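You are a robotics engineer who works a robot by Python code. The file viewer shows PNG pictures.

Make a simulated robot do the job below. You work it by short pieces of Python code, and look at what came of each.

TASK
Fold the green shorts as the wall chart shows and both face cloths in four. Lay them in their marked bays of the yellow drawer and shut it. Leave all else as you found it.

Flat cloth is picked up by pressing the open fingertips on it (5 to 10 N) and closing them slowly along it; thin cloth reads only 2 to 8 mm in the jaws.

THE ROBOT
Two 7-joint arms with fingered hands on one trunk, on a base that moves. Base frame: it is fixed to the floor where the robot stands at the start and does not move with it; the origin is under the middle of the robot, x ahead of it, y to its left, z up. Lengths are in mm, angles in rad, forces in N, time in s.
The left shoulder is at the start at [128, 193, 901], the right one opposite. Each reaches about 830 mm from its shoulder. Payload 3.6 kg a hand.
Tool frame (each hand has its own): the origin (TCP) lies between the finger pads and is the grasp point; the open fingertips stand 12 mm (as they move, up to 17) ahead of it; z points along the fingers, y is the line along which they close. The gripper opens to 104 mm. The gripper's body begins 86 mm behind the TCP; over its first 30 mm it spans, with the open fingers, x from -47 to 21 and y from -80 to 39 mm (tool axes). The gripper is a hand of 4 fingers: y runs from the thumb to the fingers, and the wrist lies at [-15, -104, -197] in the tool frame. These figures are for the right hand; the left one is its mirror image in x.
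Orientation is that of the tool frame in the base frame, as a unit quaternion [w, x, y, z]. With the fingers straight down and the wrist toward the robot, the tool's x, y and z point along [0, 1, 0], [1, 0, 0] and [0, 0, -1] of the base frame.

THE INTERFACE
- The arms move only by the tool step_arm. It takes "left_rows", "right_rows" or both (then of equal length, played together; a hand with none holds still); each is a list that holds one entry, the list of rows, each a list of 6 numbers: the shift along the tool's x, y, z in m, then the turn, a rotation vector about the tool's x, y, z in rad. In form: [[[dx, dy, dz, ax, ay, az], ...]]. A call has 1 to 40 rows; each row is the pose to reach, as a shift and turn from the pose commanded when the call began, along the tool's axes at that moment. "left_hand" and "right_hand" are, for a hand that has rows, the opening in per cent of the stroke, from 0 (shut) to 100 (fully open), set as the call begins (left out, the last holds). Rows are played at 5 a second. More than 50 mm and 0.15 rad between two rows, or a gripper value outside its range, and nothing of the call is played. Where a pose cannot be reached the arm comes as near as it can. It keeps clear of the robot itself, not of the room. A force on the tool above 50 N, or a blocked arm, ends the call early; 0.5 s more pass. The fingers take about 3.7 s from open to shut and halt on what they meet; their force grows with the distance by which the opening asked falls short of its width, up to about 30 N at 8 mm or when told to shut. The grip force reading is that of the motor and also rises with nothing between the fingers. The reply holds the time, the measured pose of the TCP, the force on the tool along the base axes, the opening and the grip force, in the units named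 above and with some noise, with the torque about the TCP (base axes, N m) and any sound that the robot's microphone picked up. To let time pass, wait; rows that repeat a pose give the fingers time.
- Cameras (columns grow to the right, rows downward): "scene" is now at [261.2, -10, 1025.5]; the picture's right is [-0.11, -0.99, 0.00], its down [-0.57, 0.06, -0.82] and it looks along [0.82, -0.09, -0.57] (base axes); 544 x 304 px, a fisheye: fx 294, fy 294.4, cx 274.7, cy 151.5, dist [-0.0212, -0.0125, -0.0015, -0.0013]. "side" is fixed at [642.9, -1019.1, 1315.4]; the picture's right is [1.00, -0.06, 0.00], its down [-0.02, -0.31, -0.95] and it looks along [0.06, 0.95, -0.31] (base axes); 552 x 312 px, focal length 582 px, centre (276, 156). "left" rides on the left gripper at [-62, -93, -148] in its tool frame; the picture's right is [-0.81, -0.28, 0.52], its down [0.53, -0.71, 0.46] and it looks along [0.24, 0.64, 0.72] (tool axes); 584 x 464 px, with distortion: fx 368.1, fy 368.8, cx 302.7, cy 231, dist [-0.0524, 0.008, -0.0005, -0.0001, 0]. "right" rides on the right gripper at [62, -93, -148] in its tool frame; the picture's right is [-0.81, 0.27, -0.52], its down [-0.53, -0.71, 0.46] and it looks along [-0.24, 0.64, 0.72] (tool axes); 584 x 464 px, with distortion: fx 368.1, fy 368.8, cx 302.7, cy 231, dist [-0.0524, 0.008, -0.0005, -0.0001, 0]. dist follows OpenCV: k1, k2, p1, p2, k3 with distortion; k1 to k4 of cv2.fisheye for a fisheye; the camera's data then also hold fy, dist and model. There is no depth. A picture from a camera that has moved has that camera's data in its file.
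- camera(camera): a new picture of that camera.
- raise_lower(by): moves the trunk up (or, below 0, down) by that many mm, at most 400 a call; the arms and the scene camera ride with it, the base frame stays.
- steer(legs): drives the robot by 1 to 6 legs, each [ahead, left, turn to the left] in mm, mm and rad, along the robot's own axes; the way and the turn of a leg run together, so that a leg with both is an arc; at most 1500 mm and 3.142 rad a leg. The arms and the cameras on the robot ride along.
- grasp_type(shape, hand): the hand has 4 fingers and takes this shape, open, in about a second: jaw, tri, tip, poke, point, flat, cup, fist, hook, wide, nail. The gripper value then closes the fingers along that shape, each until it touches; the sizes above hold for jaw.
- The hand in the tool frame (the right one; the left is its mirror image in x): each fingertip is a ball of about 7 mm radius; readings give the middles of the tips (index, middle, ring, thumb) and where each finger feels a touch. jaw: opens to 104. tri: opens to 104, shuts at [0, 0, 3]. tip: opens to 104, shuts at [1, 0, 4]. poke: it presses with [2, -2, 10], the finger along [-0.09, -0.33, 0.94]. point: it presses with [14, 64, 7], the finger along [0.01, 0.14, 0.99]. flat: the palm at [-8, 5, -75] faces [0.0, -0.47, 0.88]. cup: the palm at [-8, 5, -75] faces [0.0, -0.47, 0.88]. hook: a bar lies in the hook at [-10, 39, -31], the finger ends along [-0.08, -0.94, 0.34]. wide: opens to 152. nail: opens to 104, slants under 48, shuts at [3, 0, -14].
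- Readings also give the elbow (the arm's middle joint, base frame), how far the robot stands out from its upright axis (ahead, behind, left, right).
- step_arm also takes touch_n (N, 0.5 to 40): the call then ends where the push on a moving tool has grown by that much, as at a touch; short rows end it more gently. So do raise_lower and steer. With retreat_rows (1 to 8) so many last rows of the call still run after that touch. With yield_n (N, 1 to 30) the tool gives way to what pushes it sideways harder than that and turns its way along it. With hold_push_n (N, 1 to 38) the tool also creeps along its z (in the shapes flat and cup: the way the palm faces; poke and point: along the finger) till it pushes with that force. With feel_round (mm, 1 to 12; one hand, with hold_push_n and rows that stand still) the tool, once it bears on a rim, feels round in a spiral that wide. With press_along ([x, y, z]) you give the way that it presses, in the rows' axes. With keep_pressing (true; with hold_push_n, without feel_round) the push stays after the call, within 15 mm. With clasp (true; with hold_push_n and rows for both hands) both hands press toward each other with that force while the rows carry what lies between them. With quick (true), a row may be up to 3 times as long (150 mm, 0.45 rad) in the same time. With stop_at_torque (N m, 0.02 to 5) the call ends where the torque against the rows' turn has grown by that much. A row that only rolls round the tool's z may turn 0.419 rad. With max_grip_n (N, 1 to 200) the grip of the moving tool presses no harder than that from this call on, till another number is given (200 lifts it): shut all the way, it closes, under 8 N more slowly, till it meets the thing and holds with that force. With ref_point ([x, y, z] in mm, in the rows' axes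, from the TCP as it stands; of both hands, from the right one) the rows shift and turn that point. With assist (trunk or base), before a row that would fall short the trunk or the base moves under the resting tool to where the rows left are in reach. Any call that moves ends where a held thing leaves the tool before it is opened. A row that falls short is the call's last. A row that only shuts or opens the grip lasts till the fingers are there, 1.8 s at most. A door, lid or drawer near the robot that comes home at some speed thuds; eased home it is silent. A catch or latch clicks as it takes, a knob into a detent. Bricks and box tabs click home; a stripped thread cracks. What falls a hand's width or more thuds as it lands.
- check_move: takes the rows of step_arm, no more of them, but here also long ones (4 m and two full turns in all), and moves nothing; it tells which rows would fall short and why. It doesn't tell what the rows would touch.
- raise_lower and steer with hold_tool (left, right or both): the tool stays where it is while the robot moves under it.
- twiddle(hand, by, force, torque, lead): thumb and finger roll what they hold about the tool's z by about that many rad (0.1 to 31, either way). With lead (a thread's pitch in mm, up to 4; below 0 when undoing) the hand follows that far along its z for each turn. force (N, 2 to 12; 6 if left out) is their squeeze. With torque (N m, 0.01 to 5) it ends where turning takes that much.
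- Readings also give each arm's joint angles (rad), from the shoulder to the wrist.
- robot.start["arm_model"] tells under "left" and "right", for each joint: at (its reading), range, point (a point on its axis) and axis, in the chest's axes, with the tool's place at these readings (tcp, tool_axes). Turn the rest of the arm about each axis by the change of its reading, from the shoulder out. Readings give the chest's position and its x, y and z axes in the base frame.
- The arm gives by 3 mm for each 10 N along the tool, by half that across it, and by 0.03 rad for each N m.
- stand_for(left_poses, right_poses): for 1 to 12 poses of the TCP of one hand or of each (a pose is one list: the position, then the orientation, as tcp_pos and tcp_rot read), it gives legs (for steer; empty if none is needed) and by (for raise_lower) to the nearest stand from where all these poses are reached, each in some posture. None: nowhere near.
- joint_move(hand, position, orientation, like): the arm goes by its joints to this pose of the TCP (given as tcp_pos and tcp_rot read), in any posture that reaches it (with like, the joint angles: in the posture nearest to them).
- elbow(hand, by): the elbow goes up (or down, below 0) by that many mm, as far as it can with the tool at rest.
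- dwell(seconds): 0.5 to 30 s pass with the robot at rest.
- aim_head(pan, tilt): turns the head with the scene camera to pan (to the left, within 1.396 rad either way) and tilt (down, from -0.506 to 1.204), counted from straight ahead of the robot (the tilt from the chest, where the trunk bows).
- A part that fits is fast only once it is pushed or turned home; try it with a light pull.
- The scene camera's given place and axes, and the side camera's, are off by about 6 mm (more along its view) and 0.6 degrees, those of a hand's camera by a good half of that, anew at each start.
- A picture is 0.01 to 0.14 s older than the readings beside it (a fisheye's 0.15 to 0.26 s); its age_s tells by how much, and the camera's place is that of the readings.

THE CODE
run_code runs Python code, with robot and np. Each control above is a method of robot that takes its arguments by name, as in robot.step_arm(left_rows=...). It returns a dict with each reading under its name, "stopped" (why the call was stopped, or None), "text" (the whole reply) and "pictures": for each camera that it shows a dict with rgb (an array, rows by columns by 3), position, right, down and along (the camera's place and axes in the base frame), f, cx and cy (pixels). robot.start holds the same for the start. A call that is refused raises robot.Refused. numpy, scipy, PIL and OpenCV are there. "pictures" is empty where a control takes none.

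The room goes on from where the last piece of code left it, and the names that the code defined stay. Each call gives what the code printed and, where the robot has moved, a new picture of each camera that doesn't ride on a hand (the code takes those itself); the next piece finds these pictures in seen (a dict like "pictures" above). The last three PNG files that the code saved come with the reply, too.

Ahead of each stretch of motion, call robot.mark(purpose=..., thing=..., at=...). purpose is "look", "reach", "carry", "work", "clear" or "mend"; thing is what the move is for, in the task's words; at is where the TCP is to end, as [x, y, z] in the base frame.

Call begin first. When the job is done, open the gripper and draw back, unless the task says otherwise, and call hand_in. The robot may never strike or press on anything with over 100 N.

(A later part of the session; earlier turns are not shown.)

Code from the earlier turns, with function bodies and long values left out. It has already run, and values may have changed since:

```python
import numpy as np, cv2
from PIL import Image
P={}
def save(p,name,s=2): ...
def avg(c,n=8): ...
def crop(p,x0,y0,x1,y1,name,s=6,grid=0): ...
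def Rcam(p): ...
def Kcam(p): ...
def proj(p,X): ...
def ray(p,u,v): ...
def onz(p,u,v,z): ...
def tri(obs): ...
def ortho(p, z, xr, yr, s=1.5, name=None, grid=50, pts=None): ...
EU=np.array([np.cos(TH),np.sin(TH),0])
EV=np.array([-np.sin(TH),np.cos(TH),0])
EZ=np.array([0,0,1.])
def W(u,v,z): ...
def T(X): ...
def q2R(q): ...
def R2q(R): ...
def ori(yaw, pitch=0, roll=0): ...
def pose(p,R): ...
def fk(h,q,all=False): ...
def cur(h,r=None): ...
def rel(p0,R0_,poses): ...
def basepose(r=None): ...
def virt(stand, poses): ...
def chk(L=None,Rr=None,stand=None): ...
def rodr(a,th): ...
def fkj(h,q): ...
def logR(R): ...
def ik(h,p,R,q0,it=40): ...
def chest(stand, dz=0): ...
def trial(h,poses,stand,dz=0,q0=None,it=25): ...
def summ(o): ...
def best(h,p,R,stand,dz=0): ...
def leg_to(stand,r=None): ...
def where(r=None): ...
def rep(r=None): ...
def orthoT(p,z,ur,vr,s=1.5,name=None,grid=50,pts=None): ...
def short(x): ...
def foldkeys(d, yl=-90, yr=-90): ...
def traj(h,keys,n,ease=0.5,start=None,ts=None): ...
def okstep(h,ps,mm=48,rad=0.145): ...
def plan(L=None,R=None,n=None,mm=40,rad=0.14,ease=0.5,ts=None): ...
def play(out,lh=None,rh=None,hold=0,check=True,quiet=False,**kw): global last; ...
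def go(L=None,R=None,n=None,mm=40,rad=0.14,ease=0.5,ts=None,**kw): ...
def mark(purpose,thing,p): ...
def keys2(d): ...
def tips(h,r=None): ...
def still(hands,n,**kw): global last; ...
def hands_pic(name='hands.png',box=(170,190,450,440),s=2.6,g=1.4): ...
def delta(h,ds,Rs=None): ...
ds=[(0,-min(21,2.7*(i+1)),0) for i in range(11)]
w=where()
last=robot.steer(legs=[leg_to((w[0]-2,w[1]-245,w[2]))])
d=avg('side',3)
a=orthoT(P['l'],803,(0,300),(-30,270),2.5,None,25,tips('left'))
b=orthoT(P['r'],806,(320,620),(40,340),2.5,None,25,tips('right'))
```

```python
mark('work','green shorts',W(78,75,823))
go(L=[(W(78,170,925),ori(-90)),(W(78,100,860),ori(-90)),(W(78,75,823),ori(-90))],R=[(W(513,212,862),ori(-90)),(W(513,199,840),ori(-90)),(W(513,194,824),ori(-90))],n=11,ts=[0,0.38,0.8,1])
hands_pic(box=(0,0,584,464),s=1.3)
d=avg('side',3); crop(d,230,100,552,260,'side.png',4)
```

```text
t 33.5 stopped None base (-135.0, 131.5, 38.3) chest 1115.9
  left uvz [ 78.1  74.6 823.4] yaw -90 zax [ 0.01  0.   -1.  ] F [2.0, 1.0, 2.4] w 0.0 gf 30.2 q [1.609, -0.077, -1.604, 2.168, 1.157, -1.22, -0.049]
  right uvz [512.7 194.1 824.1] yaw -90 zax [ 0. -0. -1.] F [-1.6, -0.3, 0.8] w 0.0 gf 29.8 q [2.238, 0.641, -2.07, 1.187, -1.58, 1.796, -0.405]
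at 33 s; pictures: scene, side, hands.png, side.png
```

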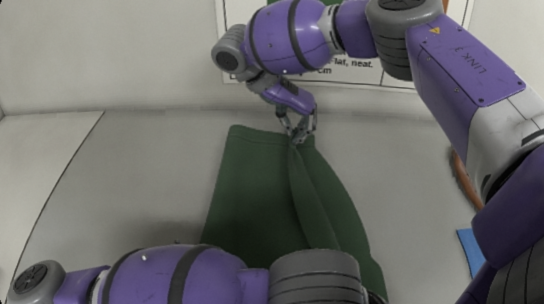

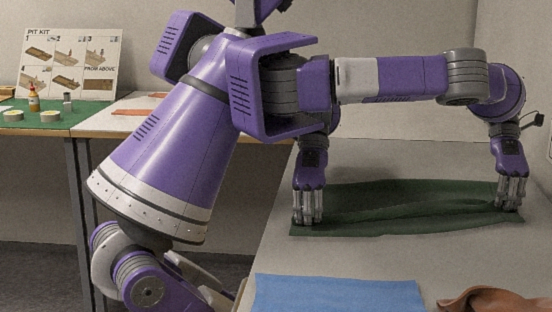

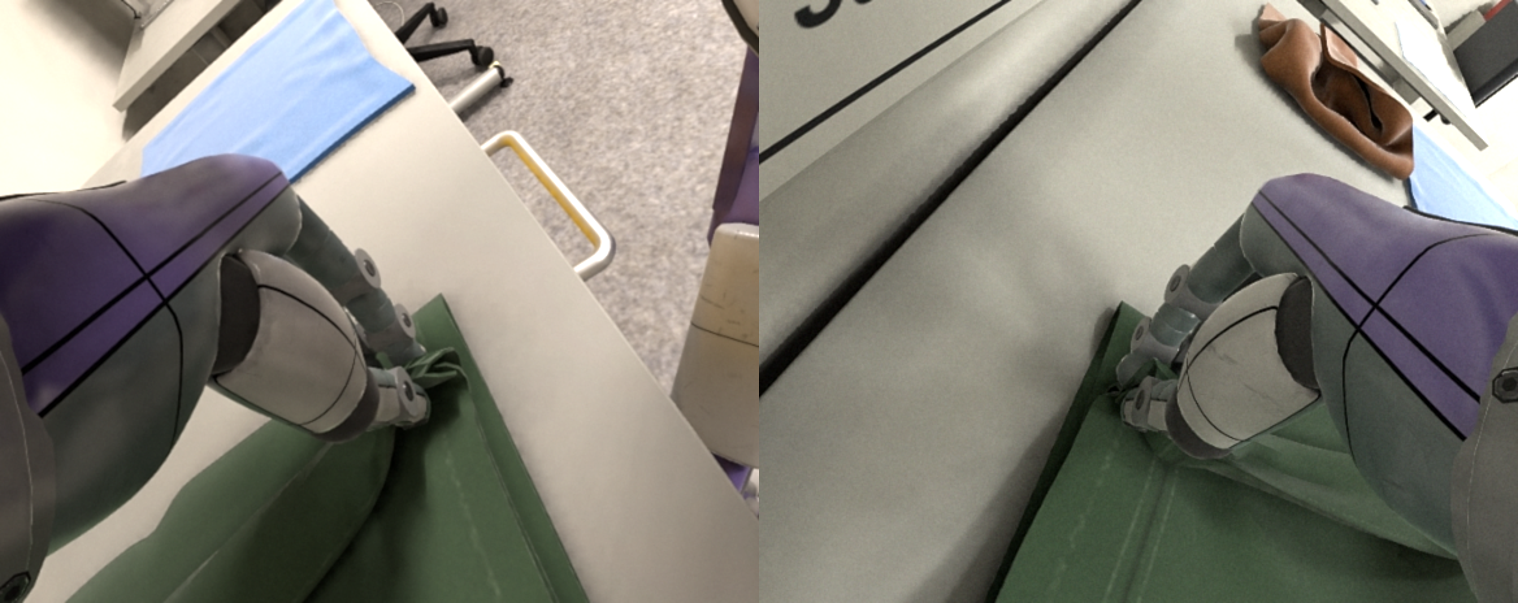

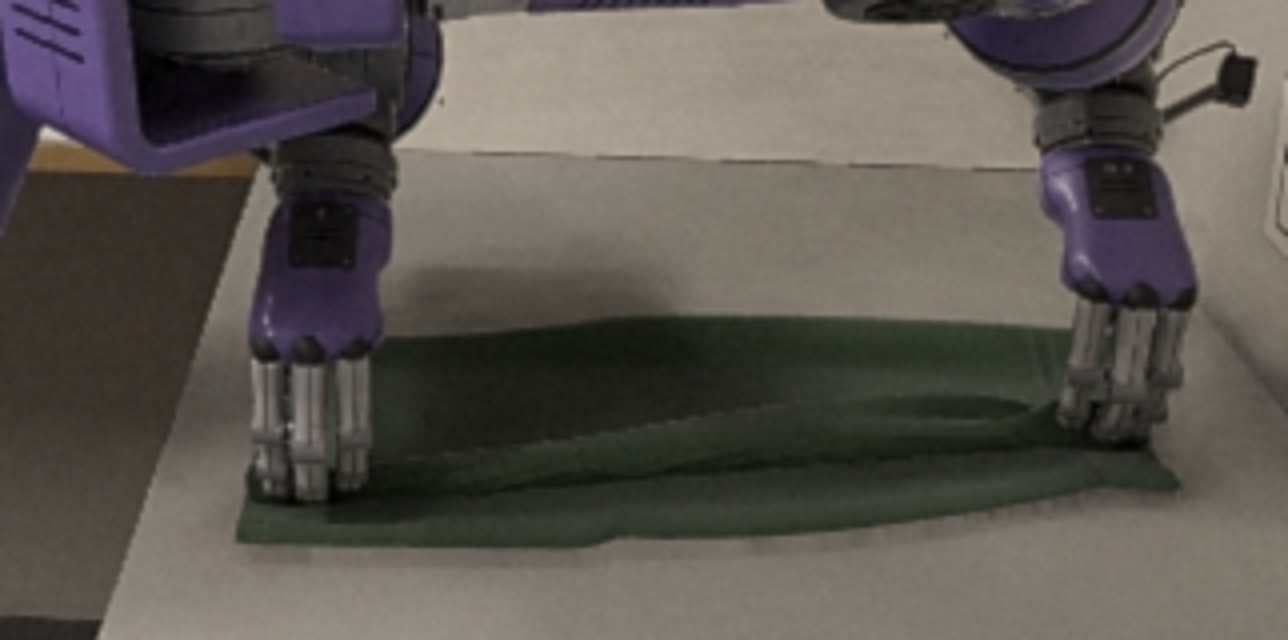

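```python
mark('clear','green shorts',W(78,15,825))
ds=[(0,-2.5*(i+1),-0.3*(i+1)) for i in range(6)]+[(0,-15-7.5*(i+1),-1.8+0.6*(i+1)) for i in range(6)]
play({h:delta(h,ds) for h in ('left','right')},lh=32,rh=32)
hands_pic(box=(0,0,584,464),s=1.3)
d=avg('side',3); crop(d,230,100,552,260,'side.png',4)
```

```text
NOT PLAYED left hand would fall short: row 11, 12 (row 11: the arm would meet the other arm; short by 10.0 mm and 0.0 rad; the last pose is in reach with the trunk moved by 50.0 mm; with assist the robot looks for a place from which the rows are in reach)
left fingertips at the last pose, as now bent (base frame): [[737.0, -4.0, 821.0], [754.0, -8.0, 821.0], [772.0, -6.0, 825.0], [746.0, 9.0, 821.0]]
right fingertips at the last pose, as now bent (base frame): [[1200.0, 33.0, 822.0], [1182.0, 36.0, 822.0], [1166.0, 44.0, 826.0], [1194.0, 47.0, 824.0]]
at 33 s; pictures: scene, side, hands.png, side.png
```

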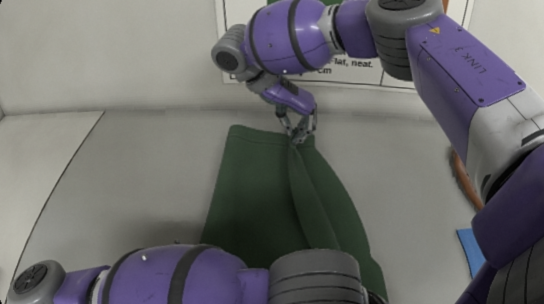

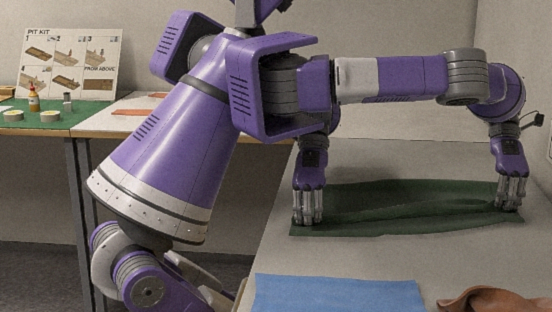

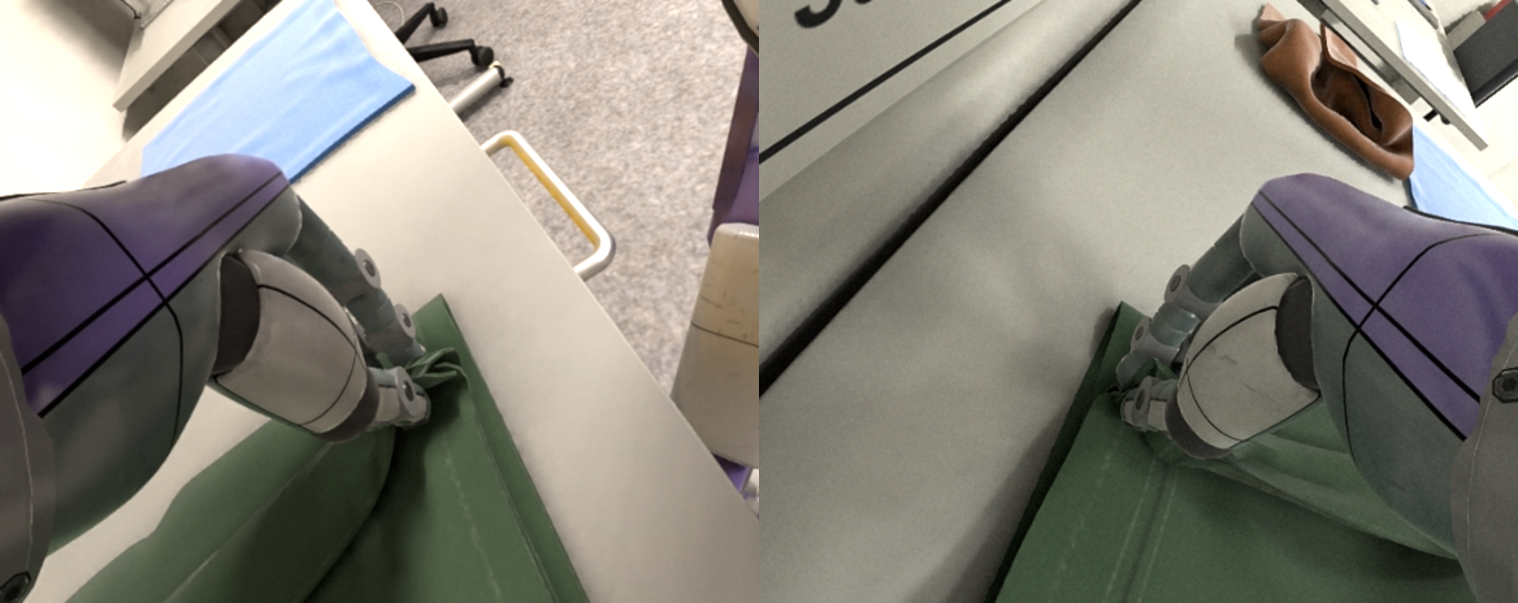

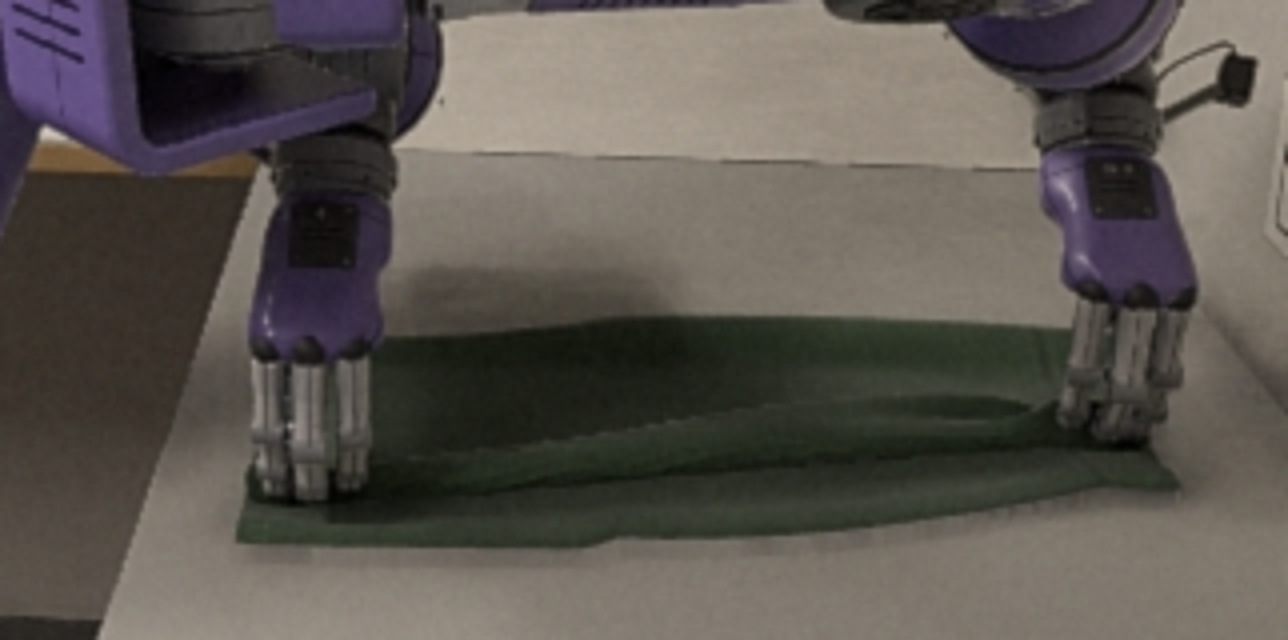

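```python
mark('clear','green shorts',W(78,31,825))
dl=[(0,-2.5*(i+1),-0.3*(i+1)) for i in range(6)]+[(0,-15-5.8*(i+1),-1.8+0.6*(i+1)) for i in range(5)]
dr=[(0,-2.5*(i+1),-0.3*(i+1)) for i in range(6)]+[(0,-15-8*(i+1),-1.8+1.2*(i+1)) for i in range(5)]
play({'left':delta('left',dl),'right':delta('right',dr)},lh=32,rh=32)
hands_pic(box=(0,0,584,464),s=1.3)
d=avg('side',3); crop(d,230,100,552,260,'side.png',4)
```

```text
t 36.2 stopped None base (-135.0, 131.5, 38.3) chest 1116.1
  left uvz [ 78.6  33.9 824.6] yaw -90 zax [ 0.  0. -1.] F [-0.1, 0.2, 0.0] w 34.3 gf 0.0 q [1.525, -0.208, -1.606, 2.084, 1.091, -1.286, -0.026]
  right uvz [512.8 138.7 828.1] yaw -90 zax [ 0. -0. -1.] F [0.4, 0.4, -0.2] w 33.0 gf 0.1 q [2.286, 0.812, -2.096, 1.358, -1.628, 1.787, -0.4]
at 36 s; pictures: scene, side, hands.png, side.png
```

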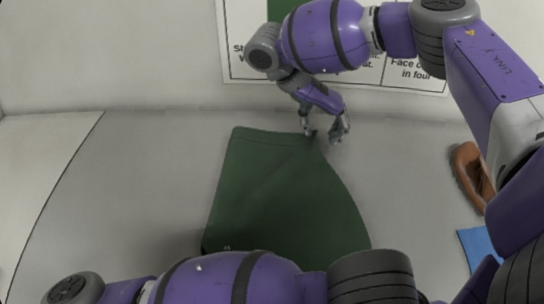

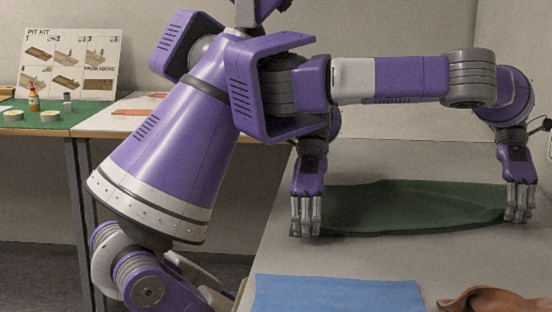

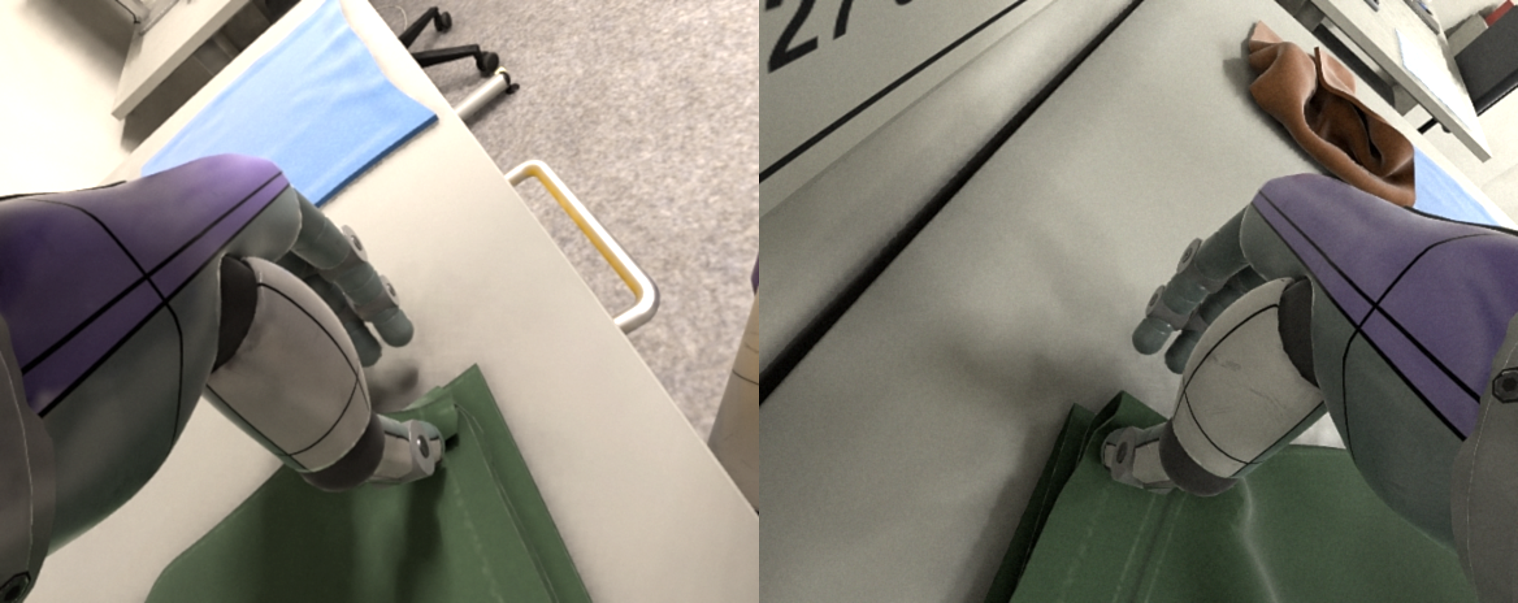

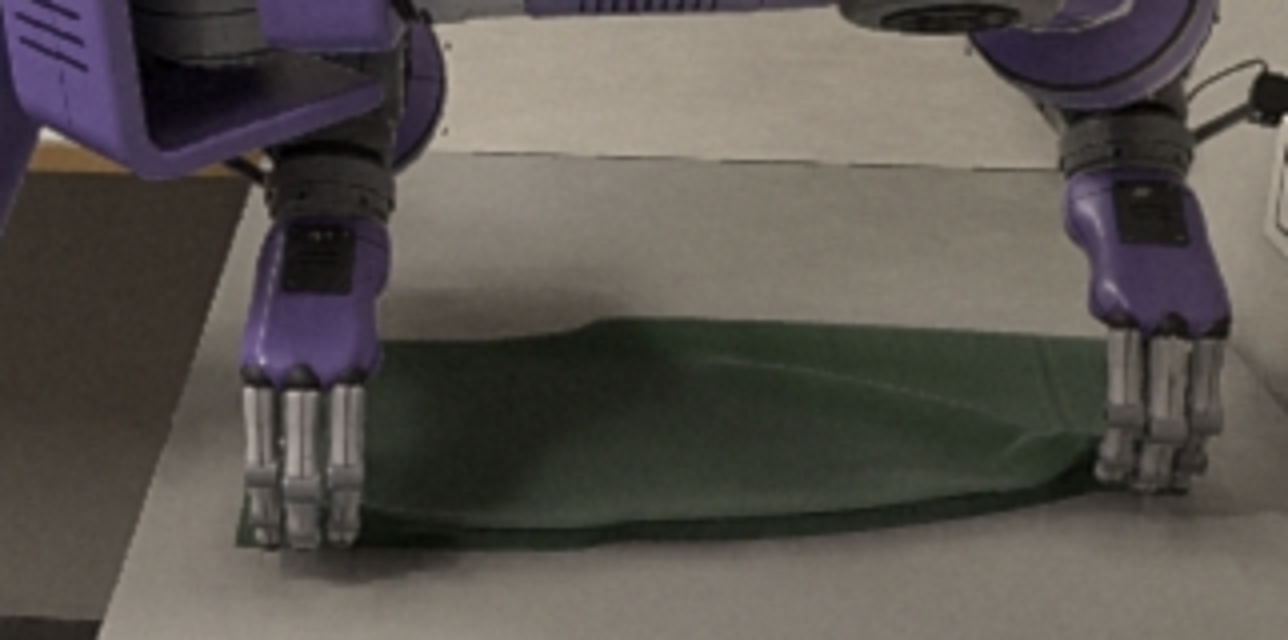

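```python
s2=(-420,205,0)
pre=virt(s2,[(W(130,440,960),ori(0,10)),(W(130,-30,960),ori(0,10))])
print([T(p) for p,_ in pre])
pl,Rl=cur('left'); pr,Rr=cur('right')
mark('clear','green shorts',pre[0][0])
x=go(L=[(pl+55*EZ+8*EV,Rl),(W(110,280,940),ori(-50,3)),pre[0]],R=[(pr+55*EZ,Rr),(W(470,200,935),ori(-45,3)),pre[1]],lh=70,rh=70)
if x:
    mark('reach','green shorts',W(130,440,960))
    last=robot.steer(legs=[leg_to(s2)]); last=robot.aim_head(pan=0,tilt=0.68); rep()
    p=avg('scene',4); P['s5']=p
    orthoT(p,806,(-30,620),(-100,500),1.7,'o1.png')
    d=avg('side',3); crop(d,230,100,552,260,'side.png',4)
    hands_pic(box=(0,0,584,464),s=1.3,g=1.1)
```

```text
[array([151.3, 656.6, 960. ]), array([442.4, 287.6, 960. ])]
NOT PLAYED left hand would fall short: row 1 (row 1: the arm would meet the other arm; short by 10.0 mm and 0.0 rad; another posture of the arm reaches the last pose; with assist the robot looks for a place from which the rows are in reach)
left fingertips at the last pose, as now bent (base frame): [[956.0, 625.0, 959.0], [948.0, 640.0, 959.0], [940.0, 655.0, 962.0], [911.0, 608.0, 951.0]]
right fingertips at the last pose, as now bent (base frame): [[1171.0, 220.0, 960.0], [1179.0, 205.0, 960.0], [1186.0, 191.0, 964.0], [1131.0, 192.0, 953.0]]
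at 36 s; pictures: scene, side
```

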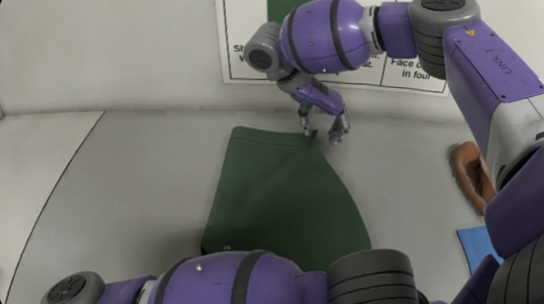

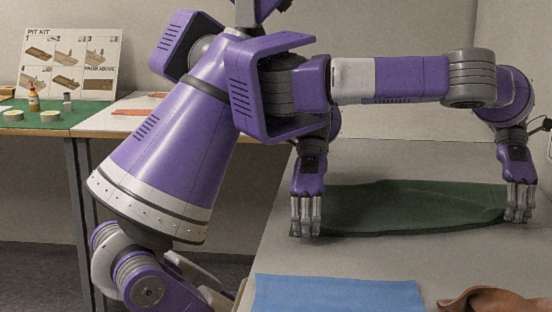

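```python
mark('clear','green shorts',pre[0][0])
x=go(L=[(pl+24*EZ+16*EV,Rl),(pl+60*EZ+70*EV,Rl),(W(110,300,940),ori(-50,3)),pre[0]],R=[(pr+30*EZ,Rr),(pr+65*EZ,Rr),(W(470,200,935),ori(-45,3)),pre[1]],ts=[0,0.05,0.17,0.5,1],lh=70,rh=70)
if x:
    mark('reach','green shorts',W(130,440,960))
    last=robot.steer(legs=[leg_to(s2)]); last=robot.aim_head(pan=0,tilt=0.68); rep()
    p=avg('scene',4); P['s5']=p
    orthoT(p,806,(-30,620),(-100,500),1.7,'o1.png')
    d=avg('side',3); crop(d,230,100,552,260,'side.png',4)
    hands_pic(box=(0,0,584,464),s=1.3,g=1.1)
```

```text
t 43.1 stopped None base (-135.0, 131.5, 38.3) chest 1116.3
  left uvz [151.4 657.  958.4] yaw 39 zax [ 0.13  0.1  -0.99] F [-0.1, -0.2, -0.2] w 71.4 gf 0.0 q [1.641, 1.089, -0.874, 2.145, 0.86, -1.407, 0.916]
  right uvz [443.6 288.1 960.3] yaw 38 zax [ 0.14  0.11 -0.98] F [-0.1, 0.0, 0.1] w 74.2 gf 0.1 q [2.576, 1.148, -1.979, 2.14, -2.169, 1.056, -1.96]
t 47.0 stopped None base (-420.6, 206.6, -0.1) chest 1116.3
  left uvz [127.2 443.7 958.6] yaw 0 zax [ 0.17  0.   -0.99] F [-0.4, 0.0, -0.1] w 71.4 gf 0.0 q [1.641, 1.091, -0.873, 2.149, 0.86, -1.407, 0.916]
  right uvz [128.8 -27.  960.3] yaw 0 zax [ 0.17  0.   -0.99] F [-0.1, 0.4, -0.1] w 74.2 gf 0.0 q [2.576, 1.15, -1.979, 2.143, -2.169, 1.058, -1.96]
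at 47 s; pictures: scene, side, o1.png, side.png, hands.png
```

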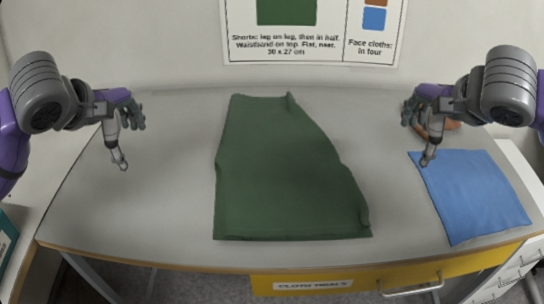

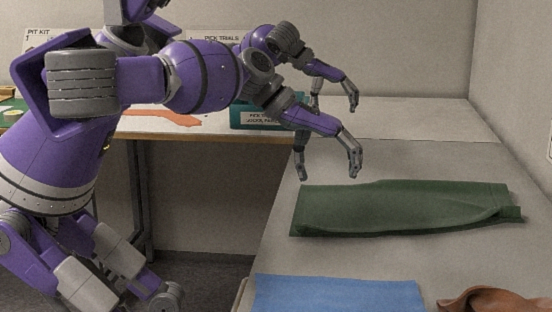

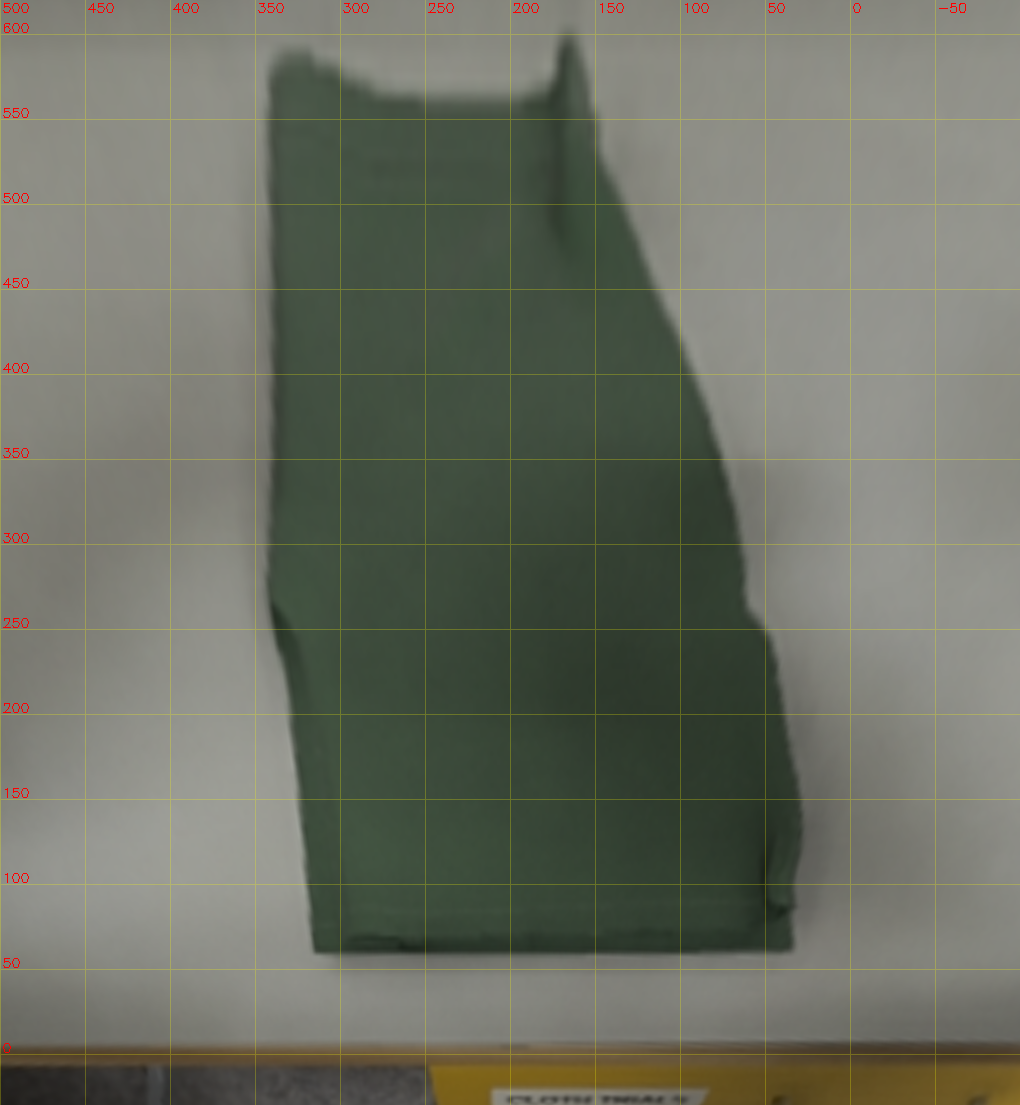

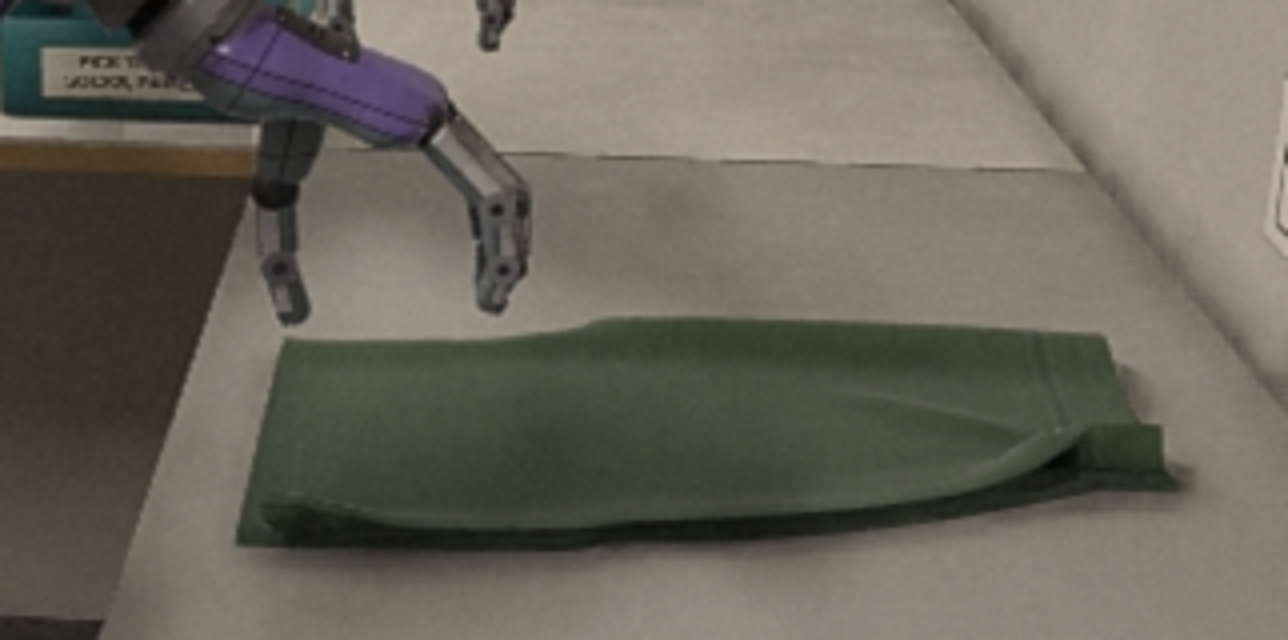

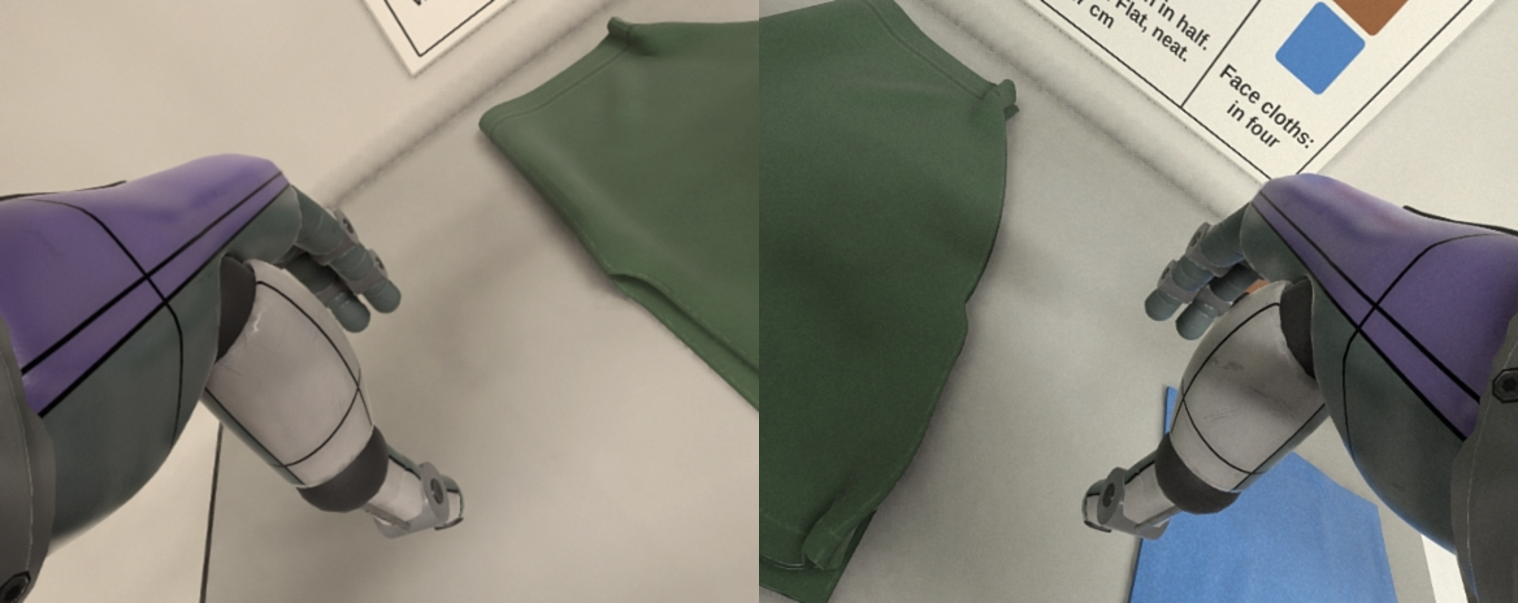

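```python
P['r']=avg('right',8); P['l']=avg('left',8); d=avg('side',8)
def cr(p,box,s,g=1.5):
    im=Image.fromarray(np.clip(p['rgb']*float(g),0,255).astype(np.uint8)).crop(box); return np.array(im.resize((int(im.width*s),int(im.height*s)),Image.BICUBIC))
Image.fromarray(np.vstack([np.hstack([cr(P['r'],(130,35,230,125),7),cr(P['r'],(5,370,105,460),7)]),np.hstack([cr(P['l'],(430,0,530,70),7),cr(d,(450,175,550,245),7)])])).save('z.png')
```

```text
at 47 s; pictures: z.png
```

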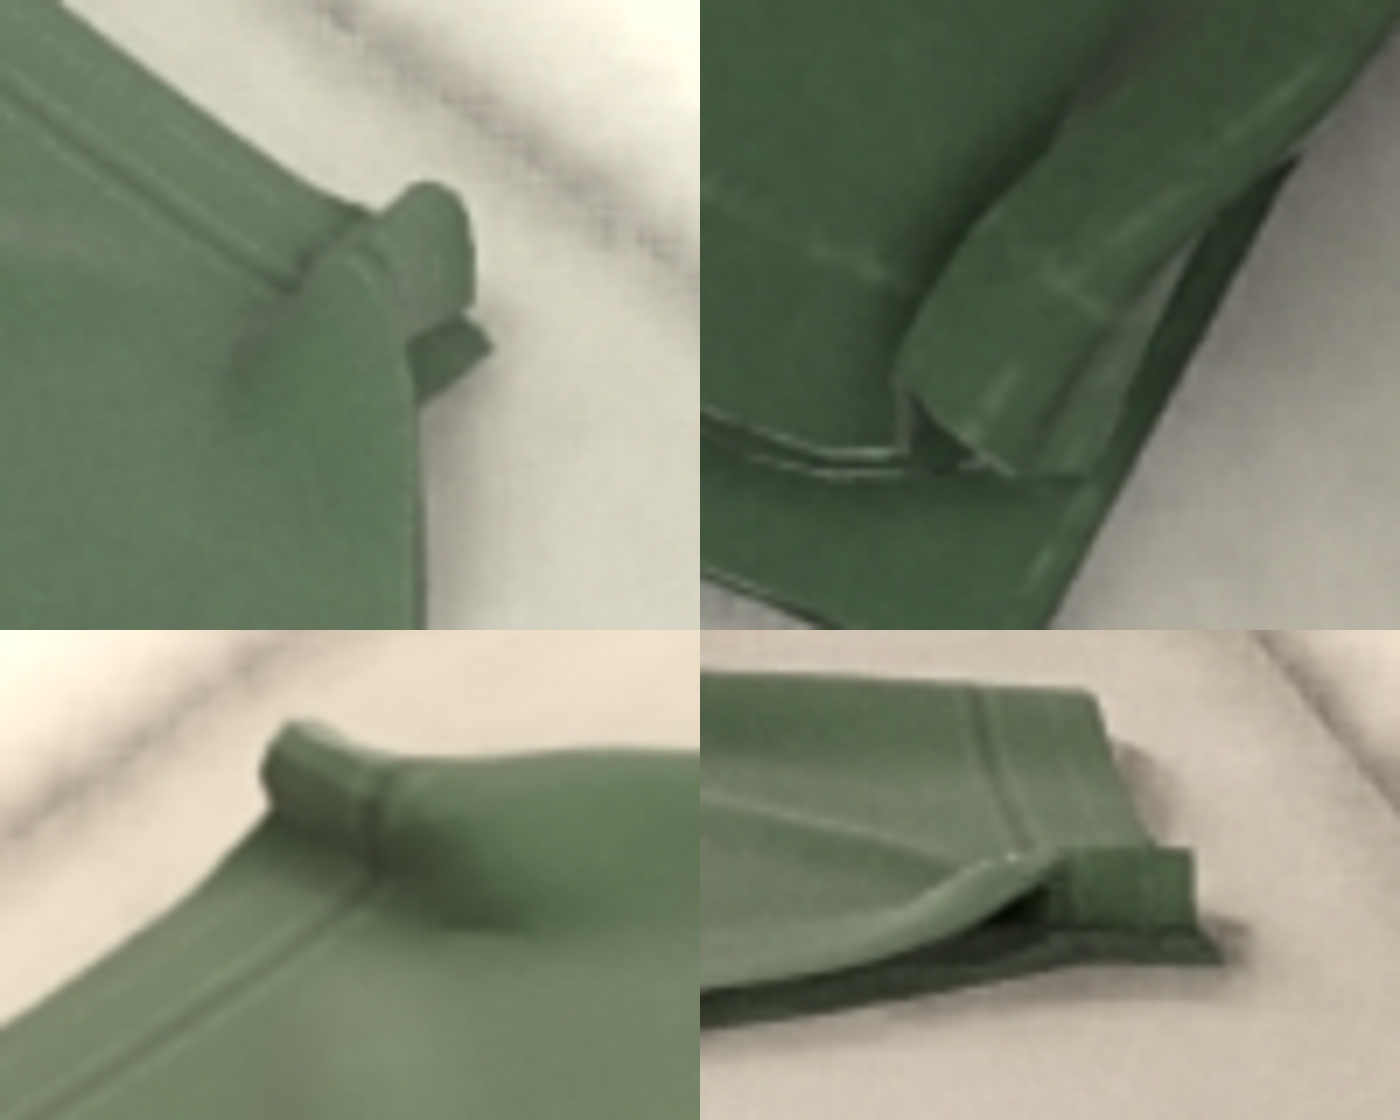

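```python
mark('reach','green shorts',W(298,305,820))
x=go(L=[(W(270,325,900),ori(0,2)),(W(298,305,850),ori(0,-0.3)),(W(298,305,826),ori(0,-0.3))],R=[(W(270,80,900),ori(0,2)),(W(298,100,850),ori(0,-0.3)),(W(298,100,826),ori(0,-0.3))],n=10,lh=70,rh=70)
if x:
    still(['left','right'],6,hold_push_n=8)
    print(last['left_ft_torque'],last['right_ft_torque']); print(tips('left'),tips('right'))
    hands_pic(box=(100,150,500,464),s=1.9)
```

```text
t 49.4 stopped None base (-420.6, 206.6, -0.1) chest 1116.6
  left uvz [298.1 305.2 825.8] yaw 0 zax [-0.01  0.01 -1.  ] F [-0.2, 0.4, 0.3] w 71.4 gf 0.0 q [1.758, 0.307, -1.1, 1.056, 0.686, -1.175, 0.696]
  right uvz [297.9  99.7 826.1] yaw 0 zax [-0. -0. -1.] F [-0.1, 0.1, -0.5] w 74.2 gf 0.0 q [2.161, 0.353, -1.939, 1.07, -1.911, 0.822, -2.178]
t 51.1 stopped None base (-420.6, 206.6, -0.1) chest 1116.6
  left uvz [297.7 304.5 816.3] yaw -0 zax [ 0.    0.01 -1.  ] F [0.4, -0.8, 3.6] w 72.0 gf 0.0 q [1.74, 0.305, -1.103, 1.052, 0.668, -1.15, 0.702]
  right uvz [298.3  99.7 814. ] yaw -0 zax [ 0.  0. -1.] F [-0.9, -0.1, 7.8] w 72.0 gf 0.0 q [2.136, 0.346, -1.944, 1.054, -1.934, 0.799, -2.161]
[-0.02, -0.16, -0.07] [-0.05, -0.01, -0.02]
[[340.4 299.3 812.2]
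 [341.3 315.  812.8]
 [342.2 332.7 816.2]
 [253.7 304.5 813.1]] [[341.5 105.7 810.8]
 [341.7  88.7 810.4]
 [341.9  72.7 814.5]
 [253.5  99.6 811.3]]
at 51 s; pictures: scene, side, hands.png
```

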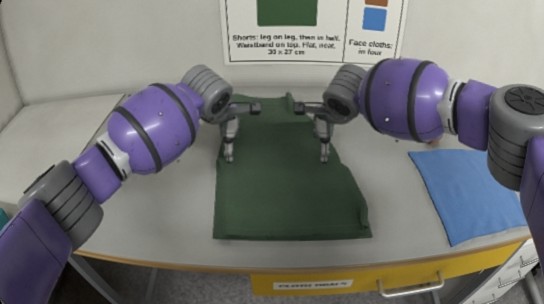

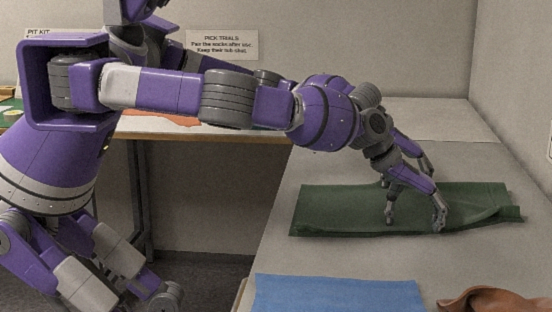

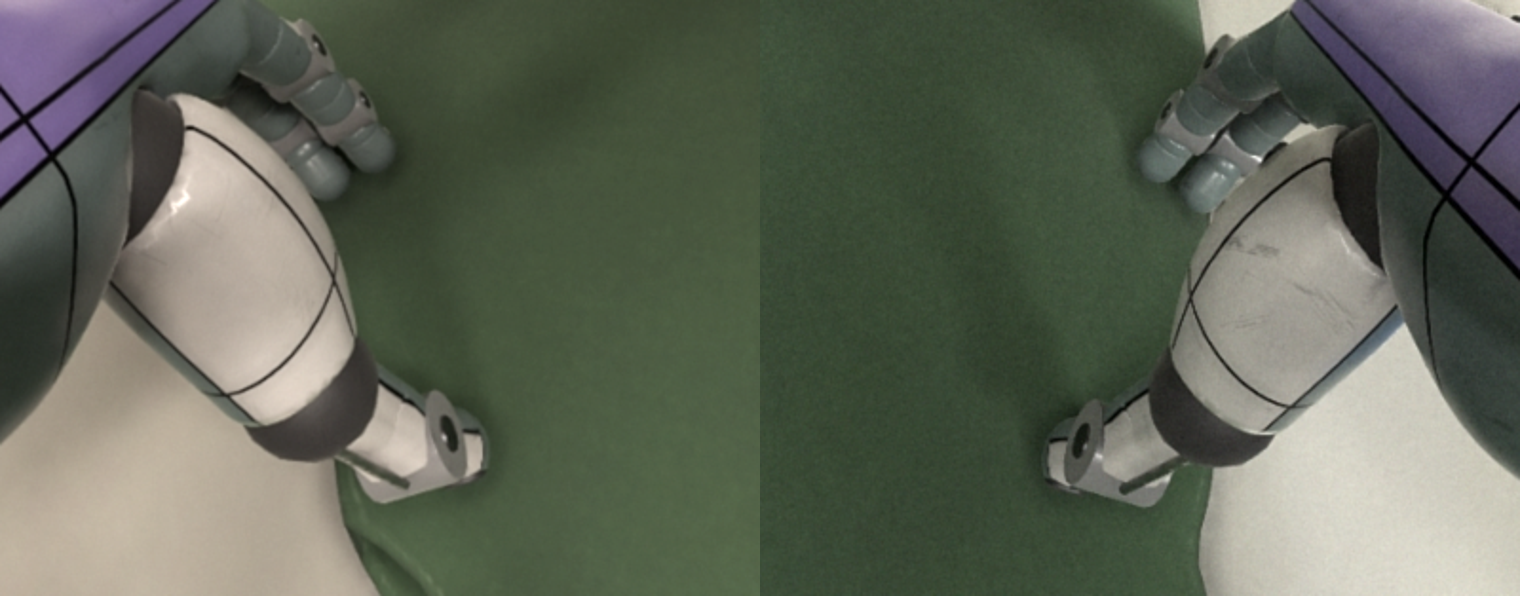

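```python
mark('work','green shorts',W(298,305,814))
play({'left':delta('left',[(0,0,0)]*4,[ori(0,0.4)]*4)},check=False,hold_push_n=8)
print(last['left_ft_torque'])
still(['left','right'],15,hold_push_n=8,left_hand=0,right_hand=0)
print(tips('left'),tips('right'))
hands_pic(box=(100,150,500,464),s=1.9)
d=avg('side',3); crop(d,270,140,552,260,'side.png',5)
```

```text
t 52.4 stopped None base (-420.6, 206.6, -0.1) chest 1116.7
  left uvz [298.5 304.7 815.4] yaw -0 zax [ 0.01 -0.   -1.  ] F [0.7, -0.3, 8.9] w 72.5 gf 0.0 q [1.733, 0.309, -1.098, 1.058, 0.661, -1.136, 0.705]
  right uvz [297.8  99.9 814.2] yaw -0 zax [ 0.  0. -1.] F [-1.4, -0.1, 7.2] w 73.3 gf 0.0 q [2.136, 0.346, -1.944, 1.056, -1.936, 0.798, -2.159]
[0.11, -0.06, -0.04]
t 59.1 stopped None base (-420.6, 206.6, -0.1) chest 1116.7
  left uvz [297.7 303.7 817.2] yaw -0 zax [ 0.01 -0.   -1.  ] F [-0.5, -0.9, 7.7] w 0.0 gf 29.8 q [1.735, 0.307, -1.094, 1.058, 0.667, -1.145, 0.703]
  right uvz [298.6 100.3 815.9] yaw -0 zax [ 0.  0. -1.] F [-0.7, -0.2, 8.7] w 0.0 gf 29.6 q [2.138, 0.342, -1.941, 1.051, -1.929, 0.803, -2.168]
[[298.5 297.4 813.7]
 [299.5 312.6 813. ]
 [299.5 331.  816. ]
 [280.9 303.8 814.6]] [[300.1 106.  811.8]
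 [301.2  88.5 810.8]
 [299.4  72.  815.6]
 [282.4  99.6 812.8]]
at 59 s; pictures: scene, side, hands.png, side.png
```

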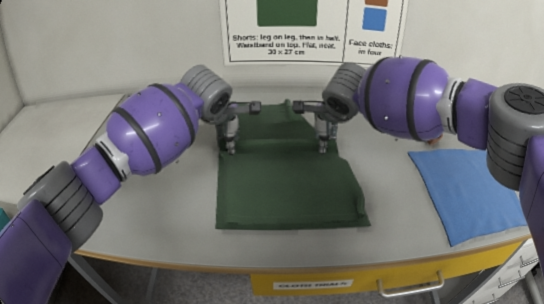

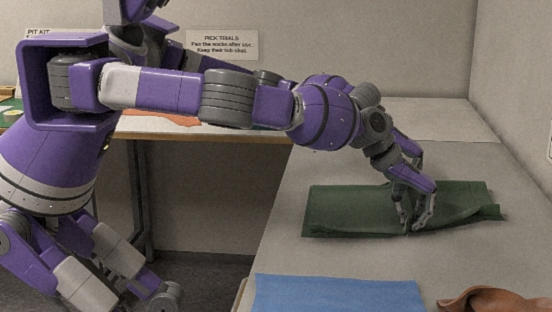

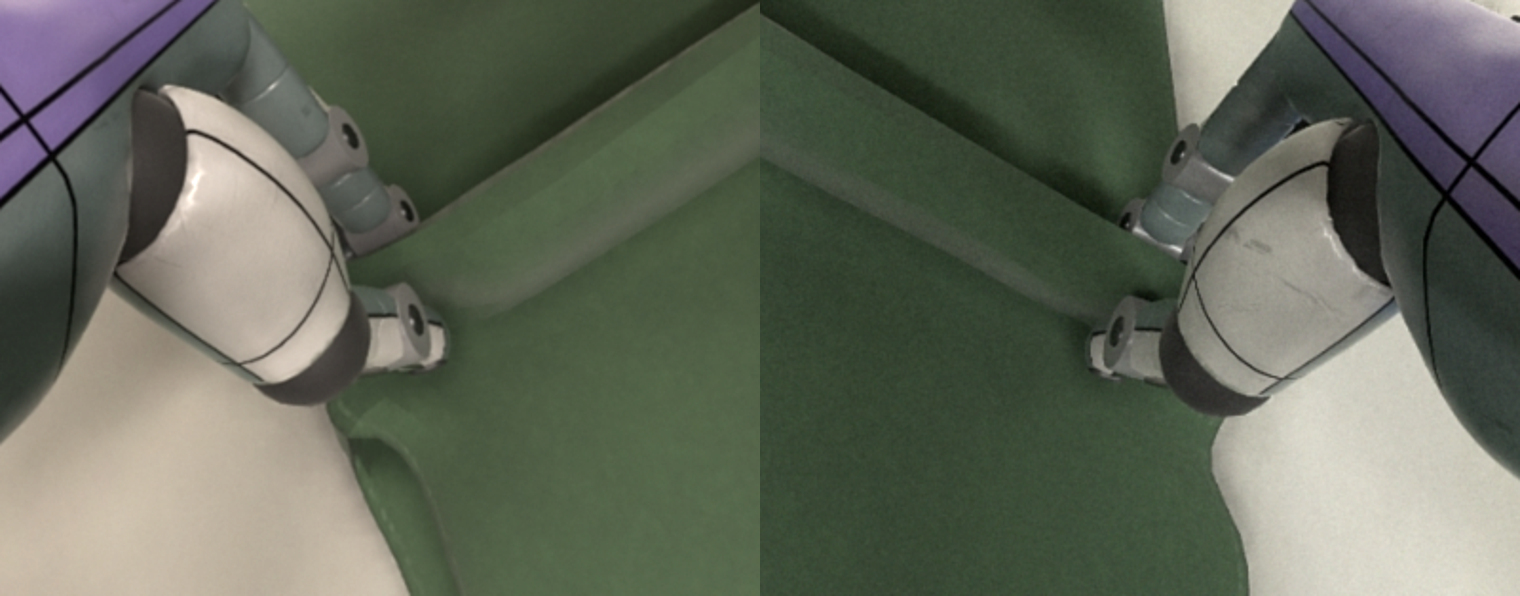

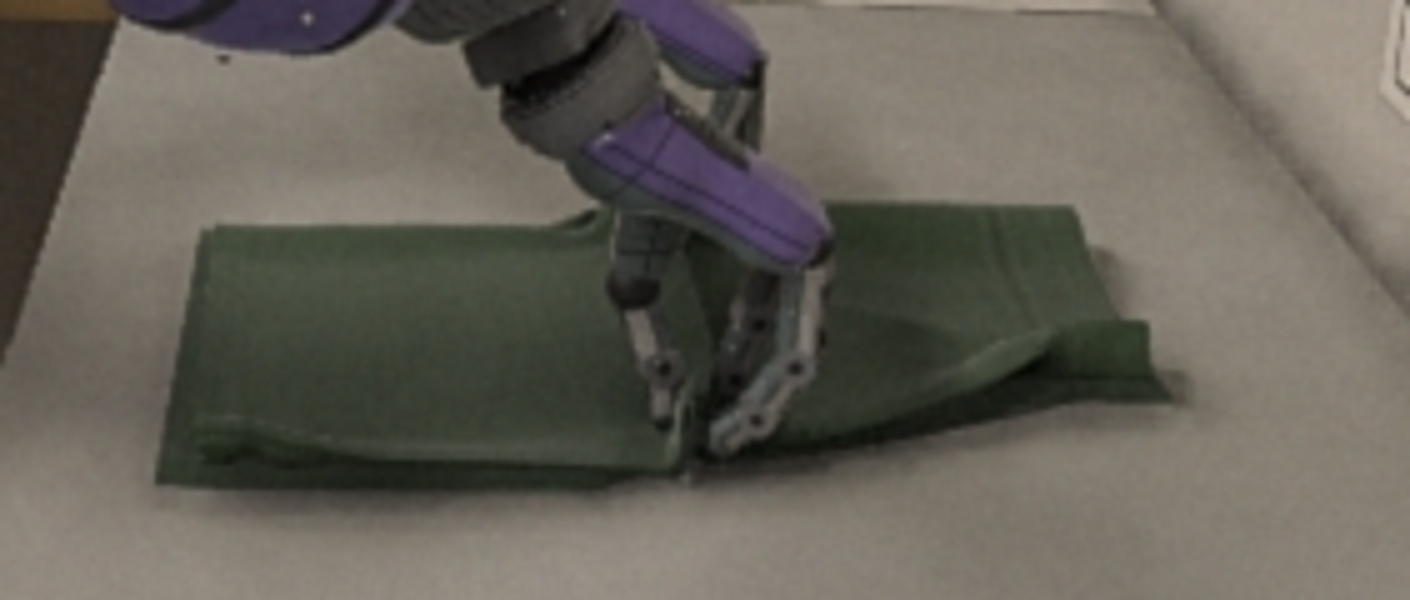

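```python
mark('work','green shorts',W(325,304,1045))
x=go(L=[(W(299,304,870),ori(0,0)),(W(312,304,970),ori(0,6)),(W(325,304,1045),ori(0,12))],R=[(W(299,100,870),ori(0,0)),(W(312,100,970),ori(0,6)),(W(325,100,1045),ori(0,12))],n=12)
hands_pic(box=(0,0,584,464),s=1.3,g=1.2)
d=avg('side',3); crop(d,270,30,552,260,'side.png',4)
```

```text
t 62.0 stopped None base (-420.6, 206.6, -0.1) chest 1116.2
  left uvz [ 326.9  305.7 1038.9] yaw 0 zax [ 0.19 -0.01 -0.98] F [-0.1, -0.9, -1.4] w 0.0 gf 29.7 q [2.053, 0.302, -0.988, 1.098, 0.71, -1.337, 0.637]
  right uvz [ 325.7   99.9 1039. ] yaw -0 zax [ 0.2   0.   -0.98] F [0.8, 0.8, -1.7] w 0.0 gf 30.6 q [2.456, 0.391, -1.808, 1.115, -1.866, 0.983, -2.267]
at 63 s; pictures: scene, side, hands.png, side.png
```

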